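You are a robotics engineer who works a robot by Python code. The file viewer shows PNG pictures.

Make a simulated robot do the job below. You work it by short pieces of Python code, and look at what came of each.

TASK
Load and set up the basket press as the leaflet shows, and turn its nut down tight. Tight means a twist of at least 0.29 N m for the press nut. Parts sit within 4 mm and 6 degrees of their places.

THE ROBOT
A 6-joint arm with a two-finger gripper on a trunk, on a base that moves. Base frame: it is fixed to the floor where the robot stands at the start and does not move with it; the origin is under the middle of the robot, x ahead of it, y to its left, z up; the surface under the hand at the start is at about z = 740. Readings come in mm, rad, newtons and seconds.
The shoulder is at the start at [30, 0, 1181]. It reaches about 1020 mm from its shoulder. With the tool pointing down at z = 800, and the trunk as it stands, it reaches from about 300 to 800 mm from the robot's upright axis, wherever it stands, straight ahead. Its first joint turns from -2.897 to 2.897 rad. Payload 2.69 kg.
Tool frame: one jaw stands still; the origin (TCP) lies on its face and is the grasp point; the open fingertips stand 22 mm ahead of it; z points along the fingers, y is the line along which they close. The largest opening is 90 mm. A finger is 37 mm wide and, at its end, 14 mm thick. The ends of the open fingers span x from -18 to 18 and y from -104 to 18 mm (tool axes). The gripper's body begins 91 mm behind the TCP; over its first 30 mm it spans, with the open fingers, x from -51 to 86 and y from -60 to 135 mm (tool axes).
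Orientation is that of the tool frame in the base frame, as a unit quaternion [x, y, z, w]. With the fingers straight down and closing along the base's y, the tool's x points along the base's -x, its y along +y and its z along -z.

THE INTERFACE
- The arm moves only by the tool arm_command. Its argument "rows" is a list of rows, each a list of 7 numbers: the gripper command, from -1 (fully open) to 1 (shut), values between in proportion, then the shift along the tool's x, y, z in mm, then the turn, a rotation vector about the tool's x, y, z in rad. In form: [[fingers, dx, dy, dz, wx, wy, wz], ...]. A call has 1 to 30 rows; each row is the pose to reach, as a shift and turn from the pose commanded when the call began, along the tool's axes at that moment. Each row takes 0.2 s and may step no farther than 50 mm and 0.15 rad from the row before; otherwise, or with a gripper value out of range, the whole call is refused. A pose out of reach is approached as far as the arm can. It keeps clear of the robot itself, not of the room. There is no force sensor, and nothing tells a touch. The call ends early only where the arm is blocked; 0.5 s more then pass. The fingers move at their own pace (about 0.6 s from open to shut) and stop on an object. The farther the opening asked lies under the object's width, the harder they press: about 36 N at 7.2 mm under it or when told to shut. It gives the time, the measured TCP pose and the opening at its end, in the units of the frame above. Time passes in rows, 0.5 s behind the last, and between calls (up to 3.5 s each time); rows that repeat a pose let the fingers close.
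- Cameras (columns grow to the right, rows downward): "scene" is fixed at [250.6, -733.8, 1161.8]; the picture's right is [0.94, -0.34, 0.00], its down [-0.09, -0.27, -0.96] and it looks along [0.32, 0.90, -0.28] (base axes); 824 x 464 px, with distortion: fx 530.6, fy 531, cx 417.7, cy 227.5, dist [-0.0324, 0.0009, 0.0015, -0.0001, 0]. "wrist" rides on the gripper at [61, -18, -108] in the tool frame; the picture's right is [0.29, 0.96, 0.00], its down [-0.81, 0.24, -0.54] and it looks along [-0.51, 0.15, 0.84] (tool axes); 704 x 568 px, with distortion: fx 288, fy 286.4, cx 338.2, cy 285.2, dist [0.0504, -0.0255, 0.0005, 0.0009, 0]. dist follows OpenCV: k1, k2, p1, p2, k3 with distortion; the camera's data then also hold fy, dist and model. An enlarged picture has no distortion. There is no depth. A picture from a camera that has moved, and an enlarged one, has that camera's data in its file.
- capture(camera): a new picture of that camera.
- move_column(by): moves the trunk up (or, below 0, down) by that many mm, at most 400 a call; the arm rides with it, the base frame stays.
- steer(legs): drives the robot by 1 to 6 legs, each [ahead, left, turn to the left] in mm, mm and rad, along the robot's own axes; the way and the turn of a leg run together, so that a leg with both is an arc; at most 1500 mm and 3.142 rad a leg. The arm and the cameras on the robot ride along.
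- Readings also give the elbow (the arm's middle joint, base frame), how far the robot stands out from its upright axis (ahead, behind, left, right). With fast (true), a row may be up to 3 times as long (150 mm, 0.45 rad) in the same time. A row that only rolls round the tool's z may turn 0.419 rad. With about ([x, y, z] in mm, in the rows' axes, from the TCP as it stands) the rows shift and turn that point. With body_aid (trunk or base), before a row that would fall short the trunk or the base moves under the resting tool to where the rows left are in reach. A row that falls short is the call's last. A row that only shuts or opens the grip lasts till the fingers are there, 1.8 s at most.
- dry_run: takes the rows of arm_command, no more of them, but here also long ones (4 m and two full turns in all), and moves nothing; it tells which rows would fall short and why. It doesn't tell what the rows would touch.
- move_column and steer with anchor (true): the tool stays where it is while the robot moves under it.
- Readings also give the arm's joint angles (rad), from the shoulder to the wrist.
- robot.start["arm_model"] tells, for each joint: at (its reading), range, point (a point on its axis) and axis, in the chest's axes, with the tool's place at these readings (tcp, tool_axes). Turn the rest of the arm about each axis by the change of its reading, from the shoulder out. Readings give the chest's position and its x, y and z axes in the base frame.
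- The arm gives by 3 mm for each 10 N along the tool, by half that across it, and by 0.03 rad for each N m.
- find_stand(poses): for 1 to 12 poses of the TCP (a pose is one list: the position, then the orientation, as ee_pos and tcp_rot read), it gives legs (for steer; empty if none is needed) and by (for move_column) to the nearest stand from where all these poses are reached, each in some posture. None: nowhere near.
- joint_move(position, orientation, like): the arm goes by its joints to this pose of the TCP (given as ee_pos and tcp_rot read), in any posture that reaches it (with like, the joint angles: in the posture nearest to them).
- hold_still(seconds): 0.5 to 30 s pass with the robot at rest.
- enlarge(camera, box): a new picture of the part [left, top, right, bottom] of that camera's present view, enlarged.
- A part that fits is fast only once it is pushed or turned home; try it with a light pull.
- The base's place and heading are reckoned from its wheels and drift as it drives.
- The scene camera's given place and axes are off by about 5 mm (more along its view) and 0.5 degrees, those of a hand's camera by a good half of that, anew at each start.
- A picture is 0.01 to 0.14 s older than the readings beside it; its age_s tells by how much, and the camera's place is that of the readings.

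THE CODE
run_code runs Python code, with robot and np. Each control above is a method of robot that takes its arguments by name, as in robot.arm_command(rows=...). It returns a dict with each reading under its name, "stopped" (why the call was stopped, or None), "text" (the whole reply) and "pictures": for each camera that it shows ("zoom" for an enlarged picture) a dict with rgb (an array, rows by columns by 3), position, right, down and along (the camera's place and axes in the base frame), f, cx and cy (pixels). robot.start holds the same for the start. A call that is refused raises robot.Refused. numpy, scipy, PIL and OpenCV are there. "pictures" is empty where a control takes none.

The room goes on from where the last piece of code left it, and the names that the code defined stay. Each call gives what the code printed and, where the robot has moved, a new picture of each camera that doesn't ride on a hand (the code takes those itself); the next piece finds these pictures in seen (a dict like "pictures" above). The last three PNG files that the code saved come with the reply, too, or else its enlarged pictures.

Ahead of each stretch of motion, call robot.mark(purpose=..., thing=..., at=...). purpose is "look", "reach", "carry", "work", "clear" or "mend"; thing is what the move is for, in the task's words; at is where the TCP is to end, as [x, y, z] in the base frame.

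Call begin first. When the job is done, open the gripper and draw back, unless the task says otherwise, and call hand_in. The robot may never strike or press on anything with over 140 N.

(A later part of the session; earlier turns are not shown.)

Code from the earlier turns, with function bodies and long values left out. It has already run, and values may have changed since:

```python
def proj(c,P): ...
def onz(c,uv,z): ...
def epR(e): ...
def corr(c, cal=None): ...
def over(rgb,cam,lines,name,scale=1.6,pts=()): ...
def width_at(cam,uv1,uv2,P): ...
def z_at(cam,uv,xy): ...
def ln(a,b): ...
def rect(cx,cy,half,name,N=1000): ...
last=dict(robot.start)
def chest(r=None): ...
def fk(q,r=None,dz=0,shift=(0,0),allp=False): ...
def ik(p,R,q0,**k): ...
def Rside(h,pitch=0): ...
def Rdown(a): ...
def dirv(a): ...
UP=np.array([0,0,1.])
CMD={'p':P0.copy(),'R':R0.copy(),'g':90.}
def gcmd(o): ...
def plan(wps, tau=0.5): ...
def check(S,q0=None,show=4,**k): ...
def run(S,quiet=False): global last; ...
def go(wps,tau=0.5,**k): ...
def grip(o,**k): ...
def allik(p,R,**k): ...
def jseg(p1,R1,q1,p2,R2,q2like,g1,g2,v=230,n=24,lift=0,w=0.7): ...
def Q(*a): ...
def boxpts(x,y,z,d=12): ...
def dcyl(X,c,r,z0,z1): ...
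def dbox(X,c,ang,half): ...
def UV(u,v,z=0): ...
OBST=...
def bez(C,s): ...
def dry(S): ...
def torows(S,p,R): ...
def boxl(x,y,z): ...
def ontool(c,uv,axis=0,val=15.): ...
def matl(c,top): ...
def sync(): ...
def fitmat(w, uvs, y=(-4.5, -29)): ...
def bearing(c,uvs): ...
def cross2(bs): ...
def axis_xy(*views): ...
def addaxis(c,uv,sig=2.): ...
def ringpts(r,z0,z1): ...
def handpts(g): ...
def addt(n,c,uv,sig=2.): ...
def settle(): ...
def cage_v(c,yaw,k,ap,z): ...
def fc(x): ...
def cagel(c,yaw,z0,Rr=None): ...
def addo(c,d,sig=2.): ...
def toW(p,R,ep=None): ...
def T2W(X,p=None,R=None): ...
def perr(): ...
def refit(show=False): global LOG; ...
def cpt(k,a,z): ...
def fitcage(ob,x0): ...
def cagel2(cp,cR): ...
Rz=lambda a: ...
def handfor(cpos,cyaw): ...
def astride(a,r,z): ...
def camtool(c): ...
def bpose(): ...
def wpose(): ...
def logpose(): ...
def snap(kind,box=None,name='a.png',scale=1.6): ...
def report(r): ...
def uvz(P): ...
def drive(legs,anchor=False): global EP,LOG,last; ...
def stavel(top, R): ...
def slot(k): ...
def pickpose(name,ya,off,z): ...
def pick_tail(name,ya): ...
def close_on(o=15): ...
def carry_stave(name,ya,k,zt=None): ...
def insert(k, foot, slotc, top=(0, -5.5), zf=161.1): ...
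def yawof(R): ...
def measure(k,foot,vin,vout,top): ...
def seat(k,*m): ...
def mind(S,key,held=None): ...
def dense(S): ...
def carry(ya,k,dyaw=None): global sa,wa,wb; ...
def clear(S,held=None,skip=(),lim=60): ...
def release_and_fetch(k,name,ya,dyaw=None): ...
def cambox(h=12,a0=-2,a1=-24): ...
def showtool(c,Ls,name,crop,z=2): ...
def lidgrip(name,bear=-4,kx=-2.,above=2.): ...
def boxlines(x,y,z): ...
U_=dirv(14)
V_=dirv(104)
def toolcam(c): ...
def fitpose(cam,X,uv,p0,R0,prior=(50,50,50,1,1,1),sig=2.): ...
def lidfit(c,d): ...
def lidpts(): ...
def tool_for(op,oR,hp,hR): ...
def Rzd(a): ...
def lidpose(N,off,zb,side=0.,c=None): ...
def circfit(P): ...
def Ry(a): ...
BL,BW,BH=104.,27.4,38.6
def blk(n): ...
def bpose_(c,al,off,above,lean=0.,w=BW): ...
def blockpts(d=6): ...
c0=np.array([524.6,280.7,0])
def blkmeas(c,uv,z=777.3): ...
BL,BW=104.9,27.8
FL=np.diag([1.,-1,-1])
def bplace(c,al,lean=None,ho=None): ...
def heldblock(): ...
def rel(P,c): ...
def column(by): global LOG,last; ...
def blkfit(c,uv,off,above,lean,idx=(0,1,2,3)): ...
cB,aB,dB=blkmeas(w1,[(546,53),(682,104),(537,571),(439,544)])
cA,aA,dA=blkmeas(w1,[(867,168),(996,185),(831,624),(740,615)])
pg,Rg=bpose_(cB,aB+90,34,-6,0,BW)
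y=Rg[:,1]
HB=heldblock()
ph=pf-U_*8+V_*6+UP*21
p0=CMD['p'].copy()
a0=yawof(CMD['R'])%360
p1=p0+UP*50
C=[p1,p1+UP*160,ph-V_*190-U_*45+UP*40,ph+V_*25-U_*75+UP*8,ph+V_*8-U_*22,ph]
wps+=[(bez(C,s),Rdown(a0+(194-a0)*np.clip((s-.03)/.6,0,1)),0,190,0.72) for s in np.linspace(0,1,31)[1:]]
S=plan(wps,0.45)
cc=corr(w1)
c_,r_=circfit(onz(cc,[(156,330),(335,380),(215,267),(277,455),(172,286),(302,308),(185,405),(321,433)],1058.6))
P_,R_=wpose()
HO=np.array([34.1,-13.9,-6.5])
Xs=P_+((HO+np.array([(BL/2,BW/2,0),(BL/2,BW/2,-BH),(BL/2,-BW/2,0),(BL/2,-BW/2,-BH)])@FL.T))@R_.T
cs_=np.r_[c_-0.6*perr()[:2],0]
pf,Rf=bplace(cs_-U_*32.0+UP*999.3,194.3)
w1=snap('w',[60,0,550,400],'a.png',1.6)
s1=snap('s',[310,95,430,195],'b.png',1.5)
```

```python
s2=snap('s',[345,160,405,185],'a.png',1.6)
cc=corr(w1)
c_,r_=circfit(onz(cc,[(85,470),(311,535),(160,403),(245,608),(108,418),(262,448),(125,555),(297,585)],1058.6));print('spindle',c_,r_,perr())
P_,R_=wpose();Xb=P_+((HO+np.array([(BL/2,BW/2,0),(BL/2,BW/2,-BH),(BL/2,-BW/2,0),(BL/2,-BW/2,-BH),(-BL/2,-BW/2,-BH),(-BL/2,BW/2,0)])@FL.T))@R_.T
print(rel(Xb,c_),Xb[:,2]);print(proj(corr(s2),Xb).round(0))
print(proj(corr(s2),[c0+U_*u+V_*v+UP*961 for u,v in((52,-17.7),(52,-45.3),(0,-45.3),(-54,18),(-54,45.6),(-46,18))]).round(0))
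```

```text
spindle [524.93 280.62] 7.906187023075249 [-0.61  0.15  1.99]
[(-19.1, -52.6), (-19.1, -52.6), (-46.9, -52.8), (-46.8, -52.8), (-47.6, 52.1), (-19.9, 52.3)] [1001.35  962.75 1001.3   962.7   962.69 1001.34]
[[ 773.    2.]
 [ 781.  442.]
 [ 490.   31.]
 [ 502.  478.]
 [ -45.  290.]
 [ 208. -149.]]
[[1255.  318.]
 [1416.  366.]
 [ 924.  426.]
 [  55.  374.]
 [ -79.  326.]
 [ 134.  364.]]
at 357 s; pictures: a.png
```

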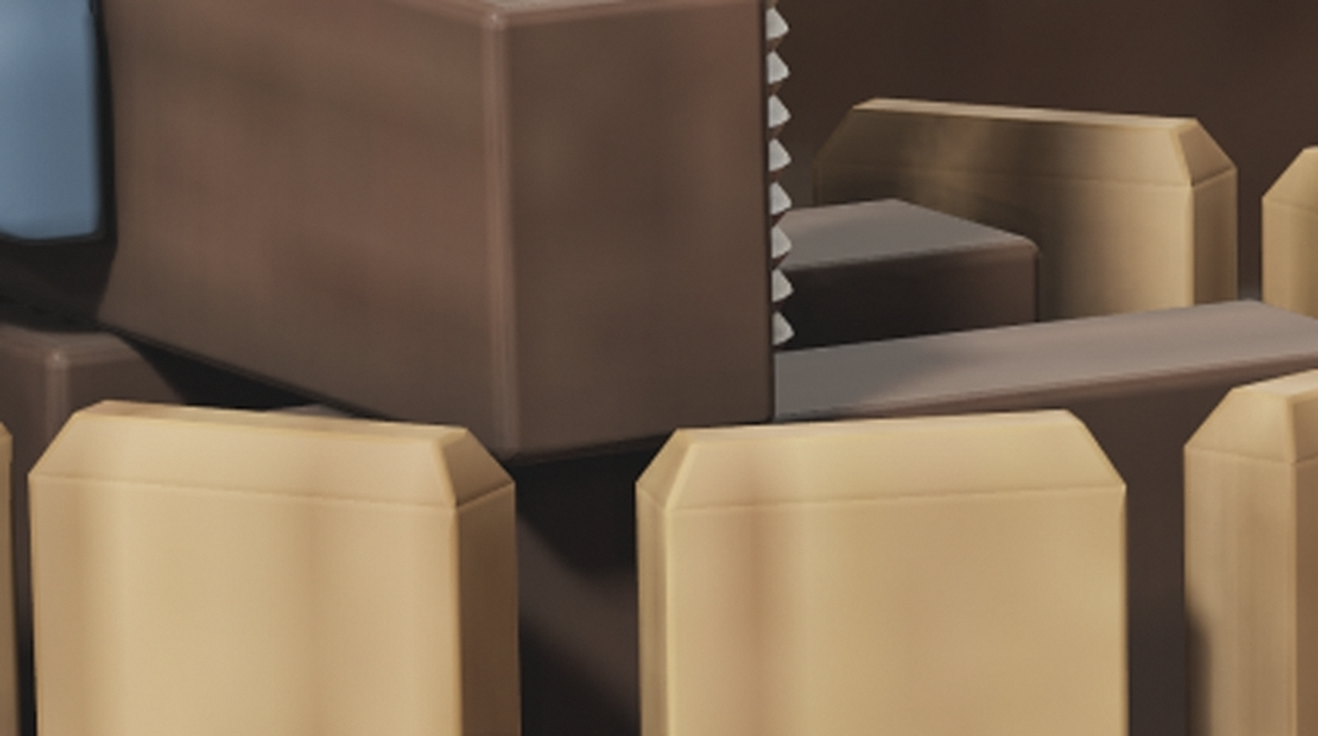

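```python
p0=CMD['p']-UP*1.8+U_*0.4;R0_=CMD['R'].copy();y=R0_[:,1]
run([(p0,R0_,0),(p0,R0_,0)])
robot.mark(purpose='clear',thing='block',at=[float(x) for x in p0+UP*45])
grip(35)
go([(p0+y*2+UP*4,None,35,25),(p0+y*2+UP*38+V_*1,None,35,90),(p0+y*14+UP*50+V_*3,None,35,100)],0.3); settle()
w1=snap('w',[60,0,550,400],'a.png',1.6)
s1=snap('s',[310,95,430,195],'b.png',1.5)
```

```text
t 357.7 pos [470.77 302.   994.66] err [-0.86  0.15  3.66] rot err deg [-0.07 -0.15  0.1 ] grip 26.9 q [-0.75  0.24  2.   -0.    0.9  -1.07] stopped None
t 358.5 pos [470.29 301.89 989.62] err [-1.35  0.03 -1.38] rot err deg [-0.1  -0.09  0.12] grip 34.8 q [-0.75  0.25  2.   -0.    0.89 -1.07] stopped None
t 360.1 pos [ 455.57  301.18 1041.6 ] err [-1.78 -0.12  0.6 ] rot err deg [-0.07 -0.08  0.13] grip 34.8 q [-0.77  0.16  1.97 -0.    1.01 -1.05] stopped None
at 360 s; pictures: scene, a.png, b.png
```

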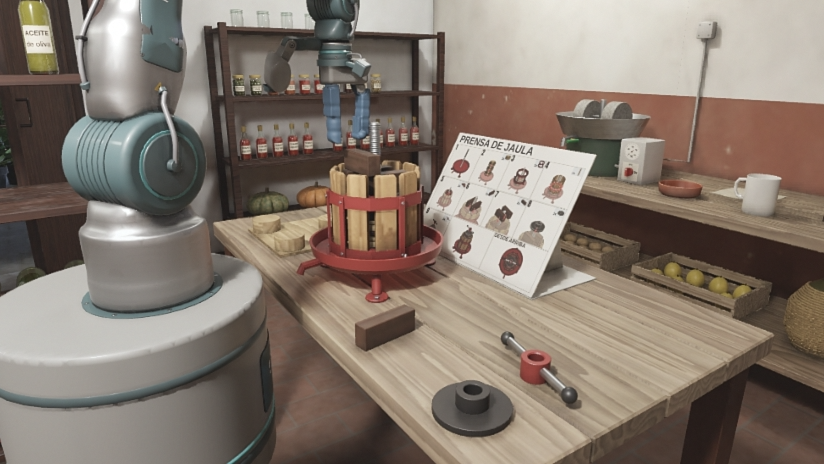

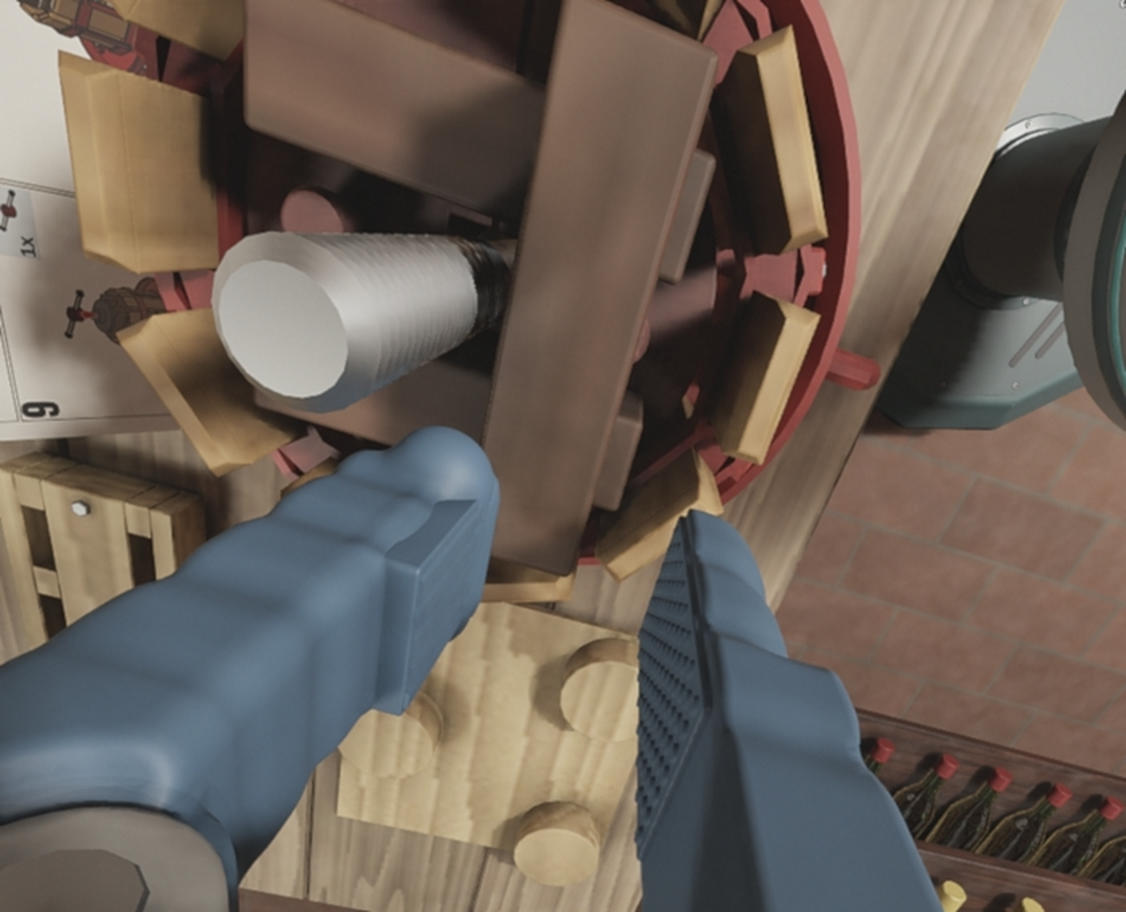

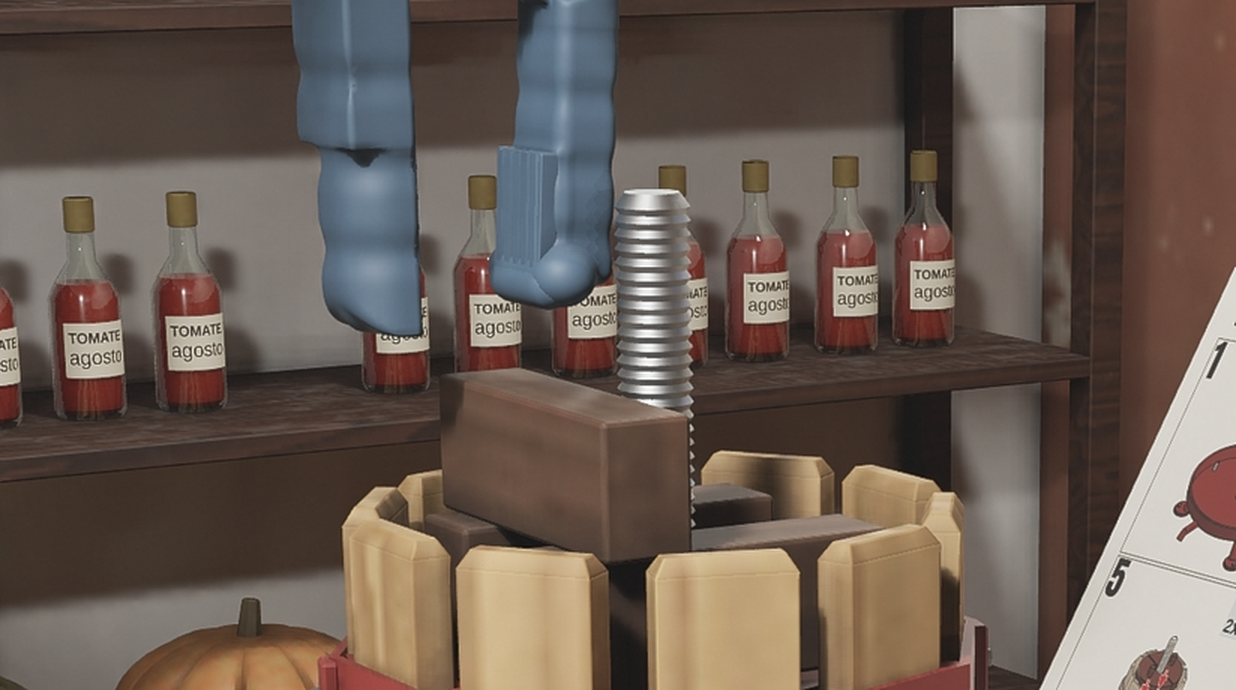

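```python
cc=corr(w1)
c_,r_=circfit(onz(cc,[(217,307),(347,343),(262,260),(305,398),(230,273),(324,289),(237,362),(337,381)],1058.6));print('spindle',c_,r_,perr())
print('b3',rel(onz(cc,[(569,-3),(718,55),(573,575),(483,440)],1000.8),c_),'b1',rel(onz(cc,[(245,120),(684,281),(716,158)],961.5),c_),'b2',rel(onz(cc,[(642,401),(615,511),(255,402)],961.5),c_))
OBST['b3']=lambda X:dbox(X,c0-U_*32+UP*981.6,104,[52.5,14,19.7])
pg,Rg=bpose_(cA,aA+90,33,-6,0,BW);clear([(pg,Rg,40)],lim=40);print(pg,ik(pg,Rg,last['joint angles']))
# true housing corners against the cage
Hs=pg+np.array([[-43,135,-85],[-43,135,-140],[22,135,-85],[22,135,-140]])@Rg.T;print(np.linalg.norm(Hs[:,:2]-c0[:2],axis=1),np.degrees(np.arctan2(Hs[:,1]-c0[1],Hs[:,0]-c0[0]))%360,Hs[:,2])
p0=CMD['p'].copy();a0=yawof(CMD['R'])%360;a1=aA+90;hv=pg+Rg[:,1]*2.5+UP*58
C=[p0,p0-U_*50-V_*10+UP*10,p0-U_*45-V_*200+UP*20,hv+UP*170-V_*45-U_*15,hv+UP*55-V_*22,hv]
wps=[(bez(C,s),Rdown(a0+(a1-a0)*np.clip((s-.25)/.7,0,1)),35+(42-35)*s,210,0.72) for s in np.linspace(0,1,31)[1:]]
S=plan(wps,0.5);check(S,show=3);o=clear(dense(S),lim=70);print([round(mind([s],'spindle')) for s in S],[round(mind([s],'placed')) for s in S],[round(mind([s],'cage')) for s in S])
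```

```text
spindle [525.3  280.96] 8.066633009027038 [-1.41 -0.07  0.52]
b3 [(-19.4, -52.4), (-45.8, -53.0), (-45.5, 51.2), (-17.9, 24.3)] b1 [(52.1, -18.4), (-53.8, -17.7), (-52.8, -43.6)] b2 [(-52.1, 13.2), (-53.6, 46.0), (50.6, 45.1)]
{'tray': (27.8, 0), 'table': (7.8, 0), 'stack': (39.4, 0), 'cage': (7.0, 0), 'placed': (18.6, 0), 'blkA': (0.7, 0)}
[488.08  34.29 771.8 ] (array([-0.14,  0.57,  0.  ,  2.39,  0.01,  0.18, -0.28]), np.float64(2.7043622682305023e-13))
[116.95 116.95 171.4  171.4 ] [244.36 244.36 229.96 229.96] [856.8 911.8 856.8 911.8]
0 [ 453.  295. 1042.] [-0.77  0.16  1.96  0.    1.01 -1.05] err 0.0 elbow [ 209.   60. 1444.] wrist [ 453.  295. 1280.]
3 [ 444.  204. 1043.] [-0.61  0.02  2.14  0.    0.98 -1.16] err 0.0 elbow [ 170.   13. 1455.] wrist [ 444.  204. 1281.]
6 [ 462.  102. 1014.] [-0.34 -0.02  2.27  0.    0.89 -1.06] err 0.0 elbow [ 163.   -2. 1457.] wrist [ 462.  102. 1252.]
9 [479.  39. 956.] [-0.15  0.09  2.34  0.    0.71 -0.86] err 0.0 elbow [ 207.   -2. 1451.] wrist [ 479.   39. 1194.]
12 [488.  25. 879.] [-0.11  0.27  2.38  0.    0.48 -0.49] err 0.0 elbow [ 280.    3. 1430.] wrist [ 488.   25. 1117.]
15 [487.  37. 830.] [-0.15  0.4   2.4   0.    0.34 -0.27] err 0.0 elbow [ 327.   14. 1408.] wrist [ 487.   37. 1068.]
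rows 16 worst 0.0 max joint step 0.14
{'spindle': (-6.0, 2), 'table': (65.8, 45), 'robot': (42.2, 25), 'stack': (37.7, 45), 'cage': (5.4, 45), 'placed': (16.9, 45), 'blkA': (30.2, 45), 'b1': (41.3, 45), 'b2': (60.8, 0), 'b3': (22.3, 10)}
[3, -3, 9, 37, 77, 114, 133, 152, 167, 169, 160, 143, 125, 109, 100, 97] [51, 53, 54, 53, 51, 59, 84, 99, 99, 99, 92, 67, 47, 30, 20, 17] [91, 93, 94, 92, 88, 86, 95, 104, 114, 121, 107, 76, 45, 19, 8, 5]
at 360 s; pictures: none, as the robot has not moved
```

```python
p1=p0-U_*30+UP*4
C=[p1,p1-U_*22-V_*25+UP*4,p0-U_*45-V_*200+UP*15,hv+UP*170-V_*45-U_*15,hv+UP*55-V_*22,hv]
wps=[(p1,None,35,130)]+[(bez(C,s),Rdown(a0+(a1-a0)*np.clip((s-.2)/.75,0,1)),35+(42-35)*s,210,0.72) for s in np.linspace(0,1,31)[1:]]
S=plan(wps,0.4);check(S,show=0);o=clear(dense(S),lim=50);print([round(mind([s],'spindle')) for s in S])
assert o['spindle'][0]>7
robot.mark(purpose='reach',thing='block',at=[float(x) for x in pg])
run(S);settle()
w1=snap('w',[130,0,550,400],'a.png',1.6)
s1=snap('s',[330,150,450,350],'b.png',1.5)
```

```text
rows 16 worst 0.0 max joint step 0.14
{'spindle': (6.5, 1), 'robot': (44.7, 25), 'stack': (37.7, 45), 'cage': (5.4, 45), 'placed': (16.9, 45), 'blkA': (30.2, 45), 'b1': (41.3, 45), 'b3': (23.0, 13)}
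[7, 9, 16, 23, 50, 91, 121, 141, 158, 167, 162, 148, 130, 112, 100, 97]
Traceback (most recent call last):
  File "code147", line 5, in <module>
    assert o['spindle'][0]>7
           ^^^^^^^^^^^^^^^^^
AssertionError
at 360 s; pictures: none, as the robot has not moved
```

```python
robot.mark(purpose='reach',thing='block',at=[float(x) for x in pg])
run(S);settle()
w1=snap('w',[130,0,550,400],'a.png',1.6)
s1=snap('s',[330,150,450,350],'b.png',1.5)
```

```text
t 364.7 pos [487.23  36.59 830.9 ] err [0.15 0.01 1.1 ] rot err deg [-0.1  -0.29 -0.19] grip 42.0 q [-0.13  0.39  2.42 -0.01  0.33 -0.27] stopped None
at 365 s; pictures: scene, a.png, b.png
```

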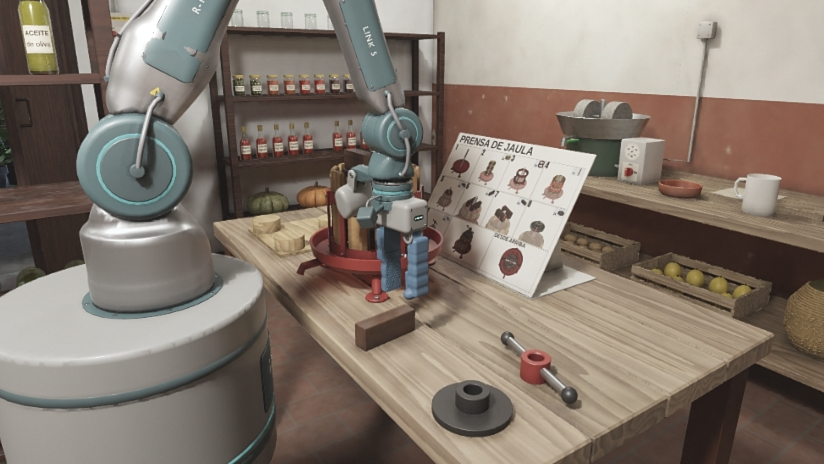

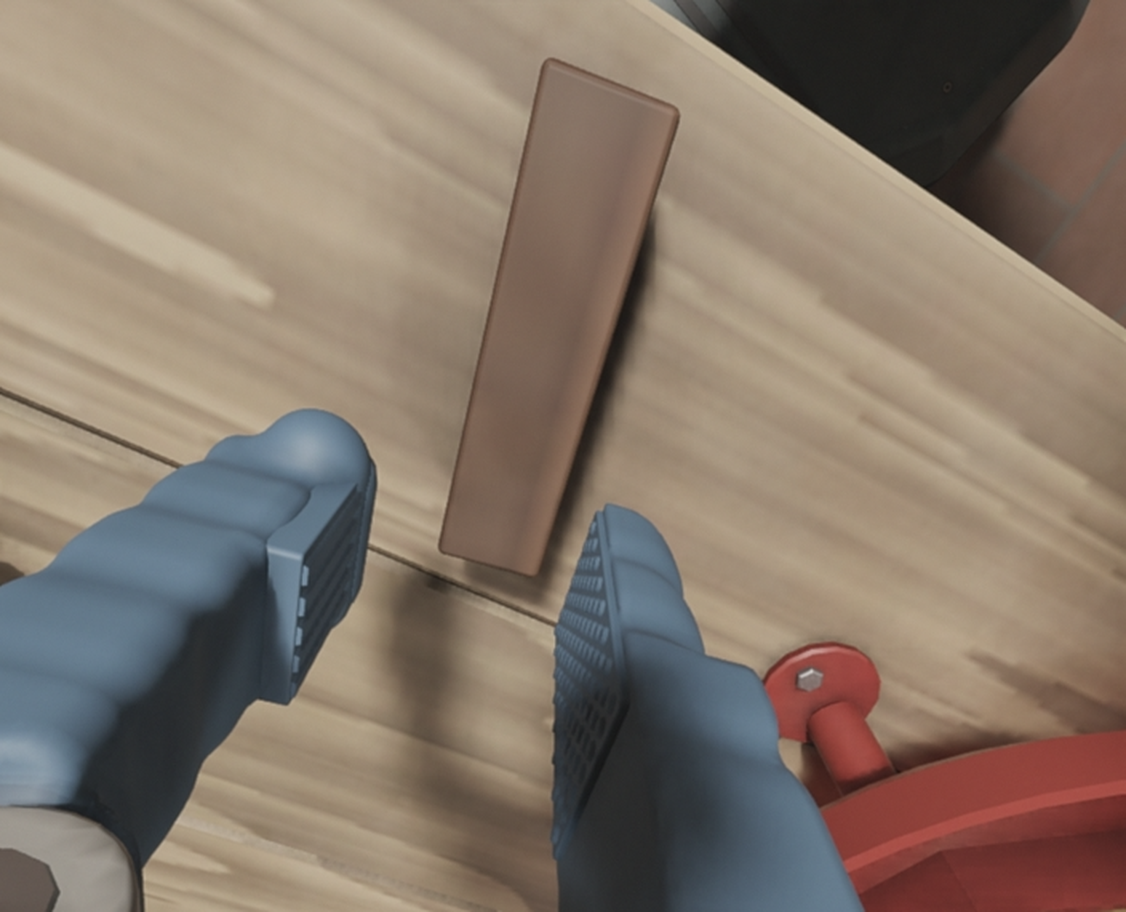

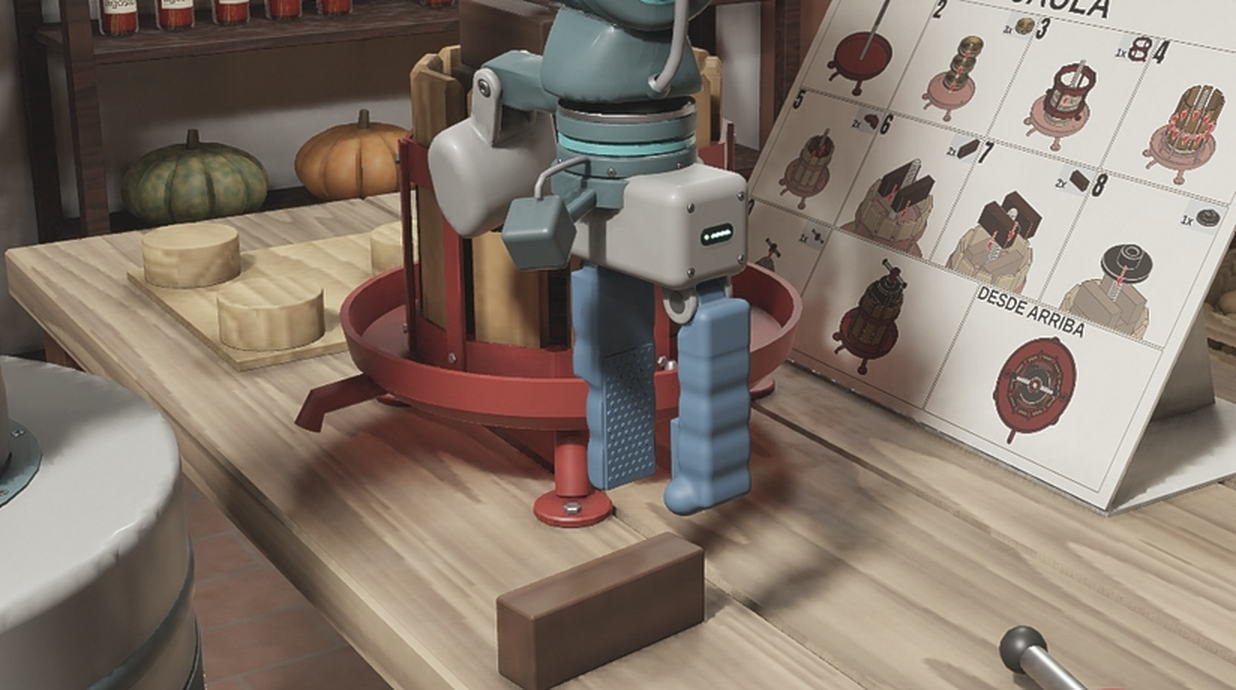

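```python
cA,aA,dA=blkmeas(w1,[(544,56),(683,107),(537,579),(437,552)])
pg,Rg=bpose_(cA,aA+90,33,-6,0,BW);y=Rg[:,1]
go([(pg+y*2.2+UP*28,Rg,41,120),(pg+y*1.8,Rg,38,70),(pg+y*0.1,Rg,34,12)],0.3)
grip(0); assert 25<last['grip_width']<29
w1=snap('w',[130,0,550,400],'a.png',1.6)
OBST.pop('blkA');LEAN=0;HO=np.array([33,-13.8,-6.]);HB=heldblock()
pf,Rf=bplace(c0+U_*32+UP*1001,194)
ph=pf+U_*8+V_*6+UP*20
p0=CMD['p'].copy();a0=yawof(CMD['R'])%360
p1=p0+UP*45-y*4
wps=[(p0+UP*10,None,0,50),(p1,None,0,140)]
C=[p1,p1+UP*190-y*15,ph-V_*200+U_*30+UP*45,ph+V_*25+U_*65+UP*8,ph+V_*8+U_*18,ph]
wps+=[(bez(C,s),Rdown(a0+(194-a0)*np.clip((s-.03)/.6,0,1)),0,190,0.72) for s in np.linspace(0,1,31)[1:]]
S=plan(wps,0.45);check(S,show=3);o=clear(dense(S),HB,lim=70)
print([round(mind([s],'placed',HB)) for s in S]);print([round(mind([s],'spindle',HB)) for s in S]);print([round(mind([s],'cage',HB)) for s in S])
```

```text
block [464.1    7.26 777.3 ] 23.253598171639354 [105.4   27.82]
t 367.0 pos [489.46  33.12 771.66] err [ 0.57 -0.03 -0.14] rot err deg [-0.19  0.21 -0.07] grip 34.1 q [-0.12  0.56  2.4  -0.01  0.18 -0.27] stopped None
t 367.8 pos [489.17  33.34 771.11] err [ 0.28  0.18 -0.69] rot err deg [-0.19 -0.11 -0.03] grip 27.0 q [-0.12  0.56  2.41 -0.02  0.17 -0.27] stopped None
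0 [489.  33. 774.] [-0.14  0.56  2.39 -0.    0.18 -0.27] err 0.0 elbow [ 382.   19. 1373.] wrist [ 489.   33. 1012.]
3 [492.  30. 833.] [-0.13  0.4   2.39 -0.    0.35 -0.3 ] err 0.0 elbow [ 328.   10. 1409.] wrist [ 492.   30. 1071.]
6 [514.  50. 930.] [-0.17  0.21  2.27 -0.    0.66 -0.53] err 0.0 elbow [ 257.    7. 1439.] wrist [ 514.   50. 1168.]
9 [550. 119. 996.] [-0.31  0.21  2.05 -0.    0.89 -0.76] err 0.0 elbow [ 250.   23. 1440.] wrist [ 550.  119. 1234.]
12 [ 575.  213. 1022.] [-0.48  0.3   1.83 -0.    1.01 -0.99] err 0.0 elbow [ 274.   58. 1427.] wrist [ 575.  213. 1260.]
15 [ 572.  299. 1023.] [-0.63  0.4   1.69 -0.    1.06 -1.18] err 0.0 elbow [ 291.   98. 1410.] wrist [ 572.  299. 1261.]
18 [ 541.  325. 1015.] [-0.7   0.38  1.73 -0.    1.03 -1.12] err 0.0 elbow [ 279.  107. 1413.] wrist [ 541.  325. 1253.]
rows 19 worst 0.0 max joint step 0.11
{'spindle': (11.8, 54), 'tray': (29.9, 0), 'table': (-0.7, 0), 'stack': (39.9, 0), 'cage': (7.5, 0), 'placed': (13.4, 54), 'knobs': (39.1, 54), 'b1': (21.4, 54), 'b2': (21.4, 54), 'b3': (22.3, 54)}
[19, 20, 21, 23, 23, 26, 46, 69, 74, 49, 31, 16, 21, 23, 23, 21, 17, 14, 13]
[99, 99, 100, 102, 103, 103, 100, 94, 86, 72, 58, 48, 46, 26, 18, 18, 14, 14, 12]
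[8, 8, 9, 10, 21, 52, 81, 84, 71, 58, 51, 55, 61, 63, 63, 61, 57, 54, 53]
at 368 s; pictures: scene, a.png
```

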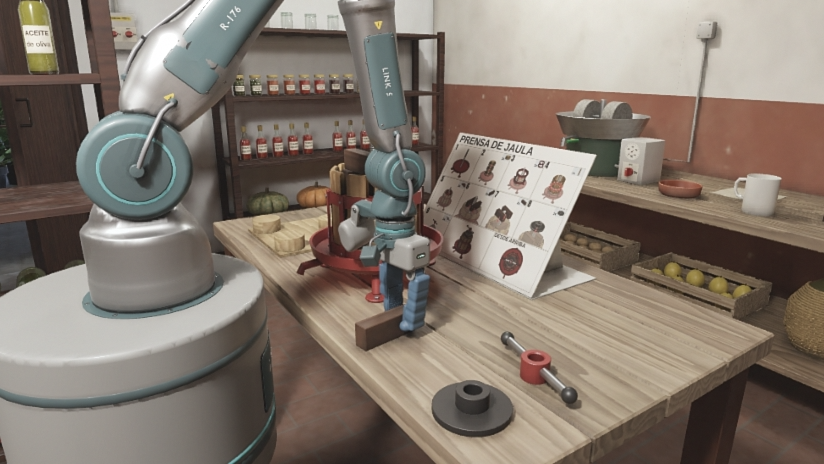

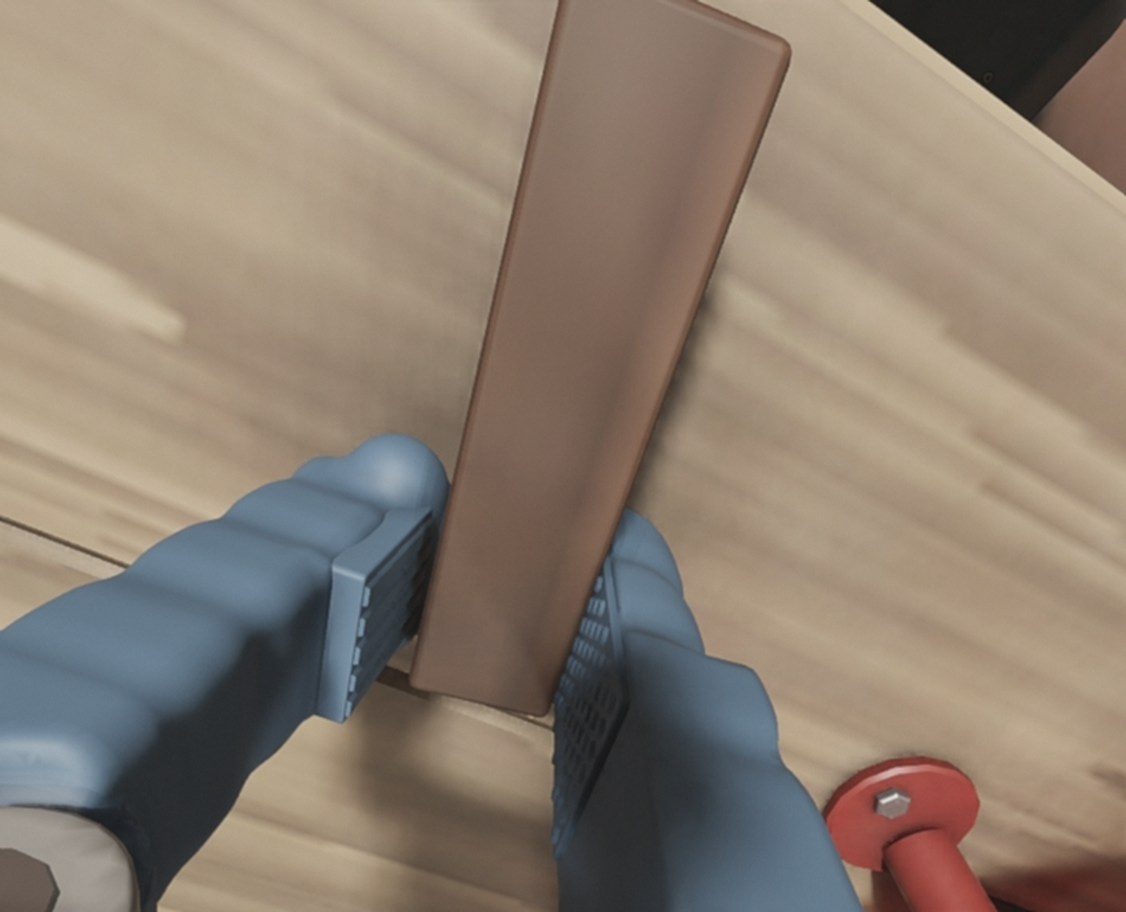

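```python
h=blkfit(w1,[(795,43),(546,719),(407,688)],33,-6,0,idx=(1,2,3))
robot.mark(purpose='carry',thing='block',at=[float(x) for x in pf])
run(S);settle()
w1=snap('w',[130,0,620,400],'a.png',1.6)
s1=snap('s',[310,95,430,195],'b.png',1.5)
```

```text
res px [[-0.4, 0.5], [0.4, -0.2], [0.3, -2.0]] d [ 0.26  0.14 -1.48] [ 0.   -0.02  0.03]
in upright hand frame [ 33.26 -13.76  -7.48]
t 371.9 pos [ 539.42  324.73 1013.94] err [-1.17 -0.15 -1.06] rot err deg [ 0.14 -0.2  -0.04] grip 27.0 q [-0.69  0.36  1.76  0.    1.01 -1.12] stopped None
at 372 s; pictures: scene, a.png, b.png
```

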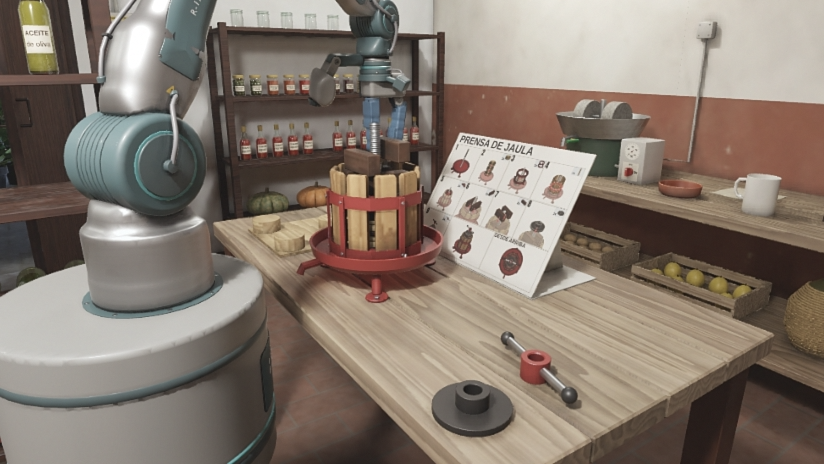

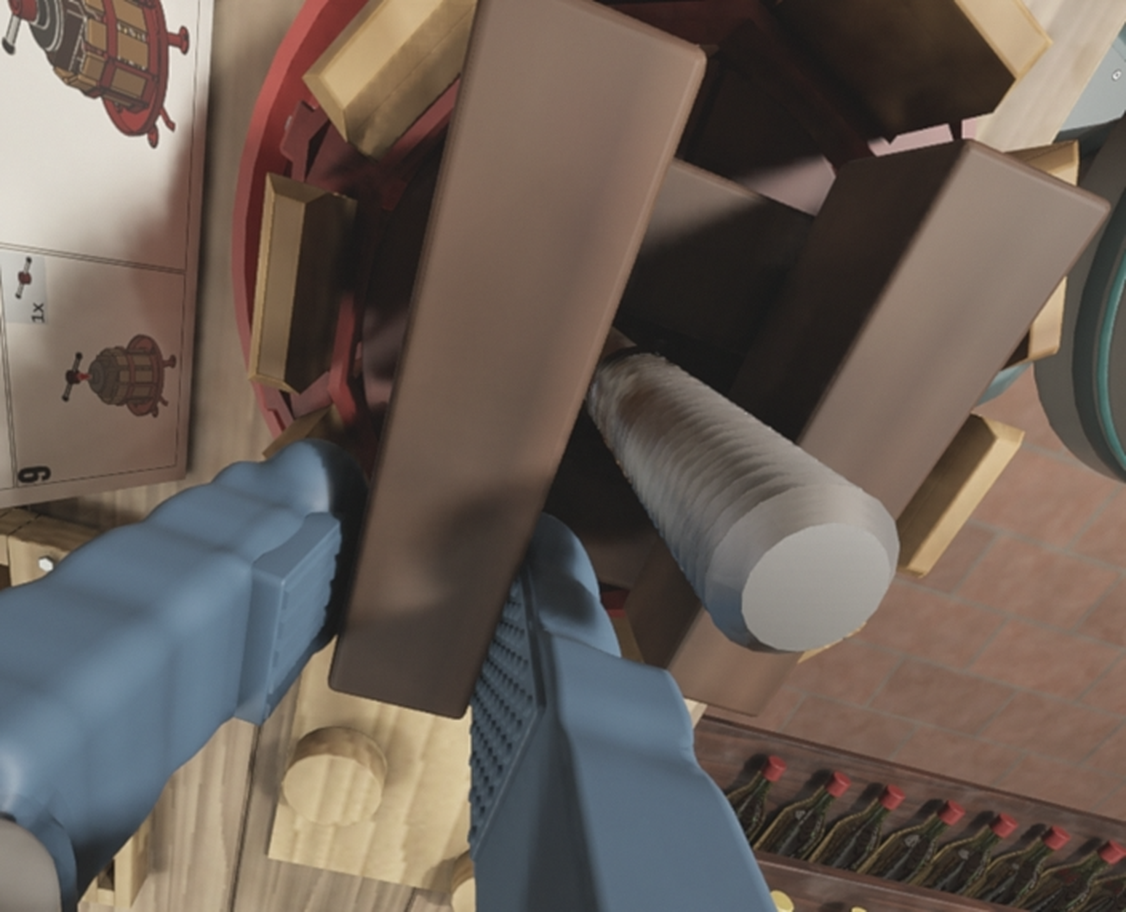

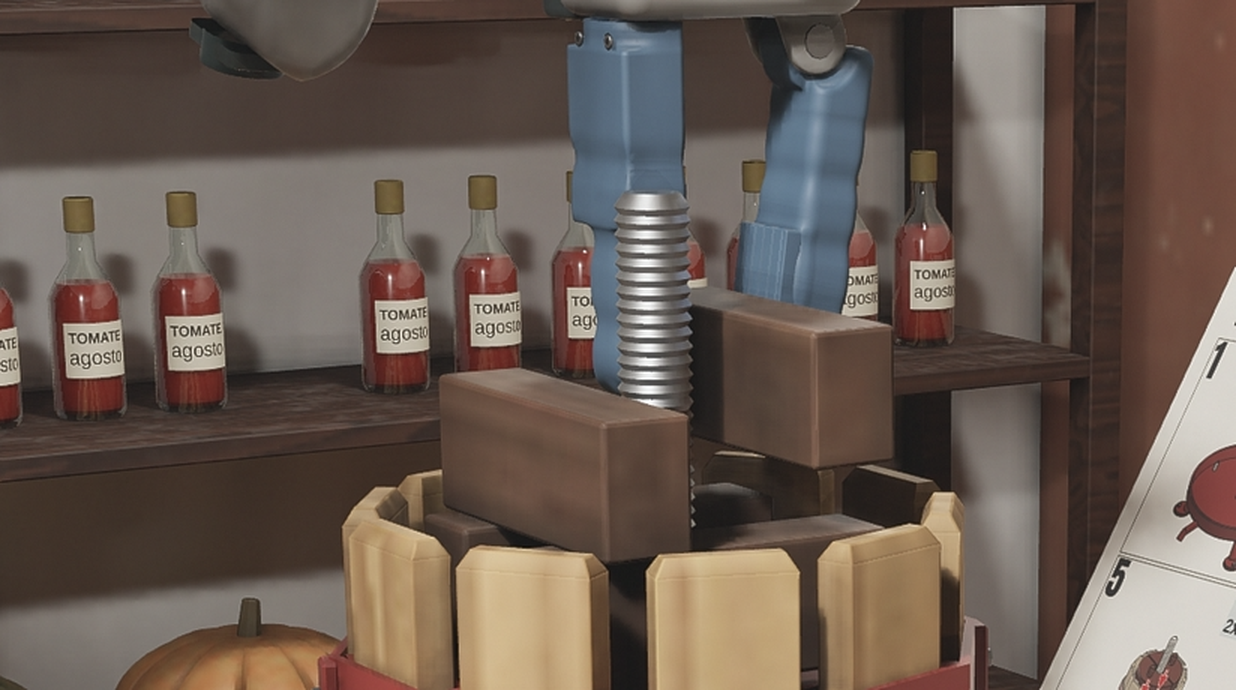

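```python
cc=corr(w1)
c_,r_=circfit(onz(cc,[(741,600),(891,568),(835,523),(797,650),(768,549),(876,536),(753,635),(862,622)],1058.6));print('spindle',c_,r_,perr())
print('b3',rel(onz(cc,[(967,138),(1112,206),(755,716),(668,668)],1000.8),c_))
HO=np.array([33.2,-13.8,-6.7])
cs_=np.r_[c_-0.6*perr()[:2],0]
assert np.linalg.norm(cs_-c0)<2.8
pf,Rf=bplace(cs_+U_*31.3+UP*1000.6,194.0)
print(pf,mind([(pf,Rf,33)],'spindle',heldblock()),mind([(pf,Rf,33)],'placed',heldblock()))
run(plan([(pf+UP*15,Rf,0,40),(pf,Rf,0,25)],0.35))
w1=snap('w',[130,0,620,400],'a.png',1.6)
s1=snap('s',[310,95,430,195],'b.png',1.5)
```

```text
spindle [524.62 280.64] 7.9816969721071045 [-0.96 -0.13 -0.95]
b3 [(-20.4, -53.7), (-47.5, -53.1), (-45.0, 52.4), (-19.3, 45.8)]
[534.15 317.17 993.9 ] 5.5138192835132465 7.328154405624218
t 373.4 pos [534.18 317.71 995.17] err [0.03 0.54 1.27] rot err deg [-0.04 -0.1  -0.02] grip 27.0 q [-0.69  0.36  1.81 -0.    0.96 -1.13] stopped None
at 373 s; pictures: scene, a.png, b.png
```

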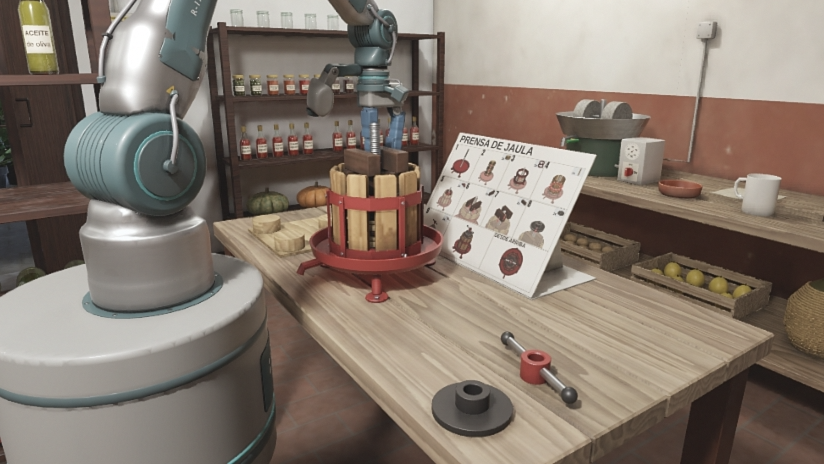

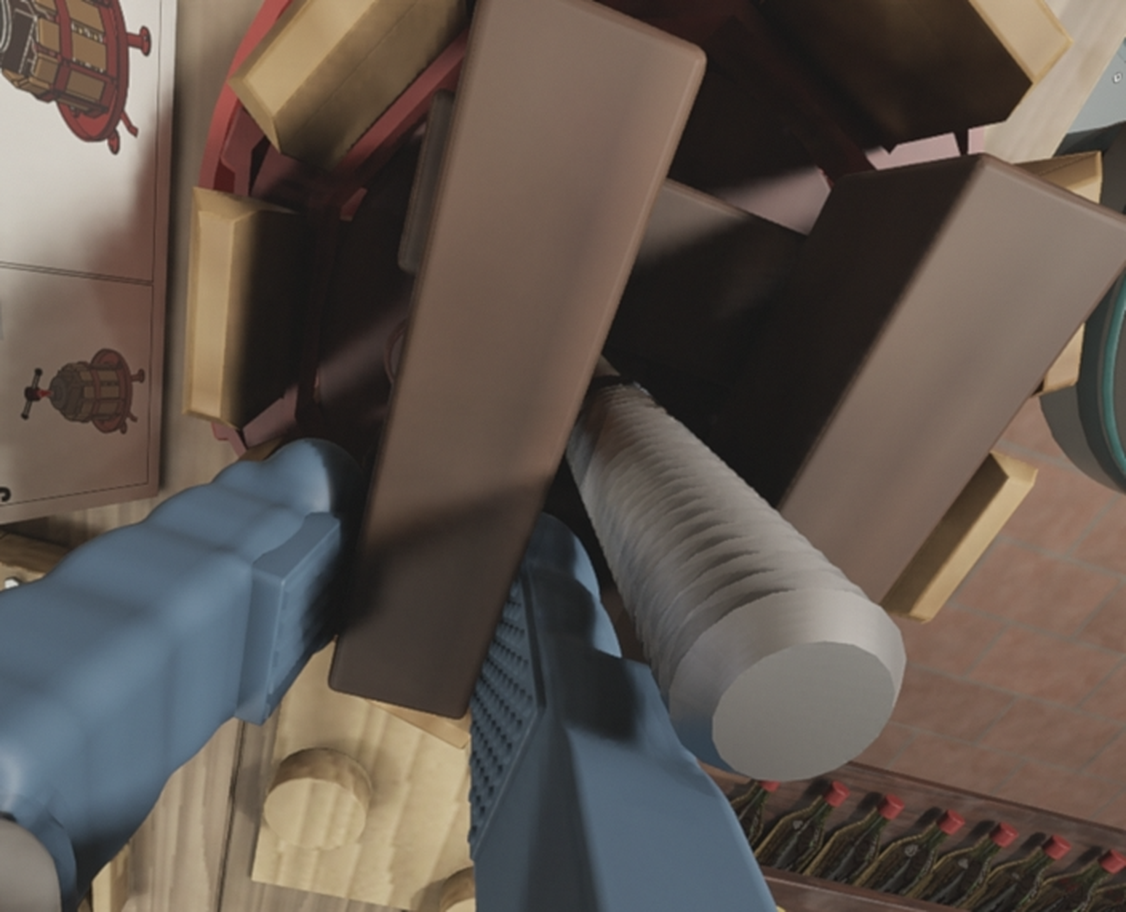

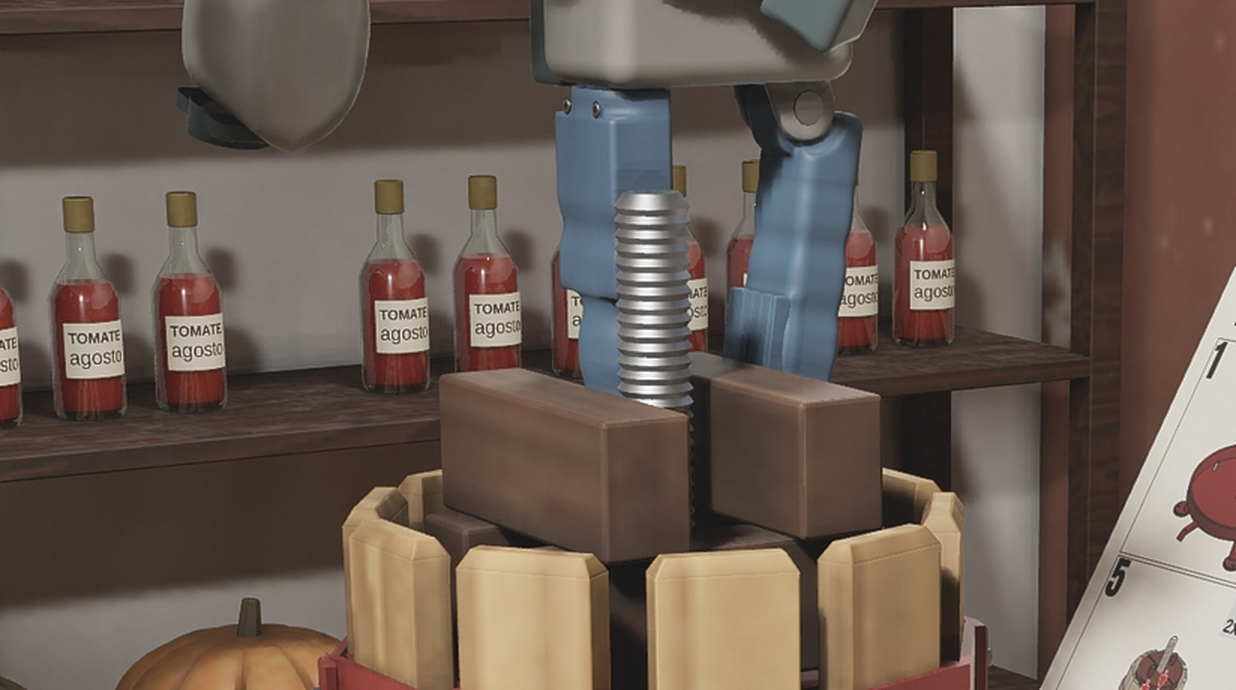

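```python
p0=CMD['p'].copy();y=CMD['R'][:,1]
robot.mark(purpose='clear',thing='block',at=[float(x) for x in p0+UP*90])
grip(35)
go([(p0+y*2+UP*5,None,35,25),(p0+y*2+UP*42+V_*1,None,38,100),(p0-y*8+UP*100-V_*6,None,50,150)],0.3); settle()
w1=snap('w',[130,0,620,400],'a.png',1.6)
w0=snap('w',None,'b.png',1.5)
s1=snap('s',[310,95,430,195],'c.png',1.5)
```

```text
t 375.0 pos [533.71 318.47 992.33] err [-0.44  1.3  -1.57] rot err deg [-0.05 -0.   -0.02] grip 35.0 q [-0.69  0.36  1.82 -0.    0.96 -1.12] stopped None
t 377.4 pos [ 544.61  312.08 1093.02] err [ 1.25 -1.2  -0.88] rot err deg [-0.17  0.08 -0.08] grip 50.2 q [-0.67  0.28  1.65 -0.    1.21 -1.15] stopped None
at 377 s; pictures: scene, a.png, b.png, c.png
```

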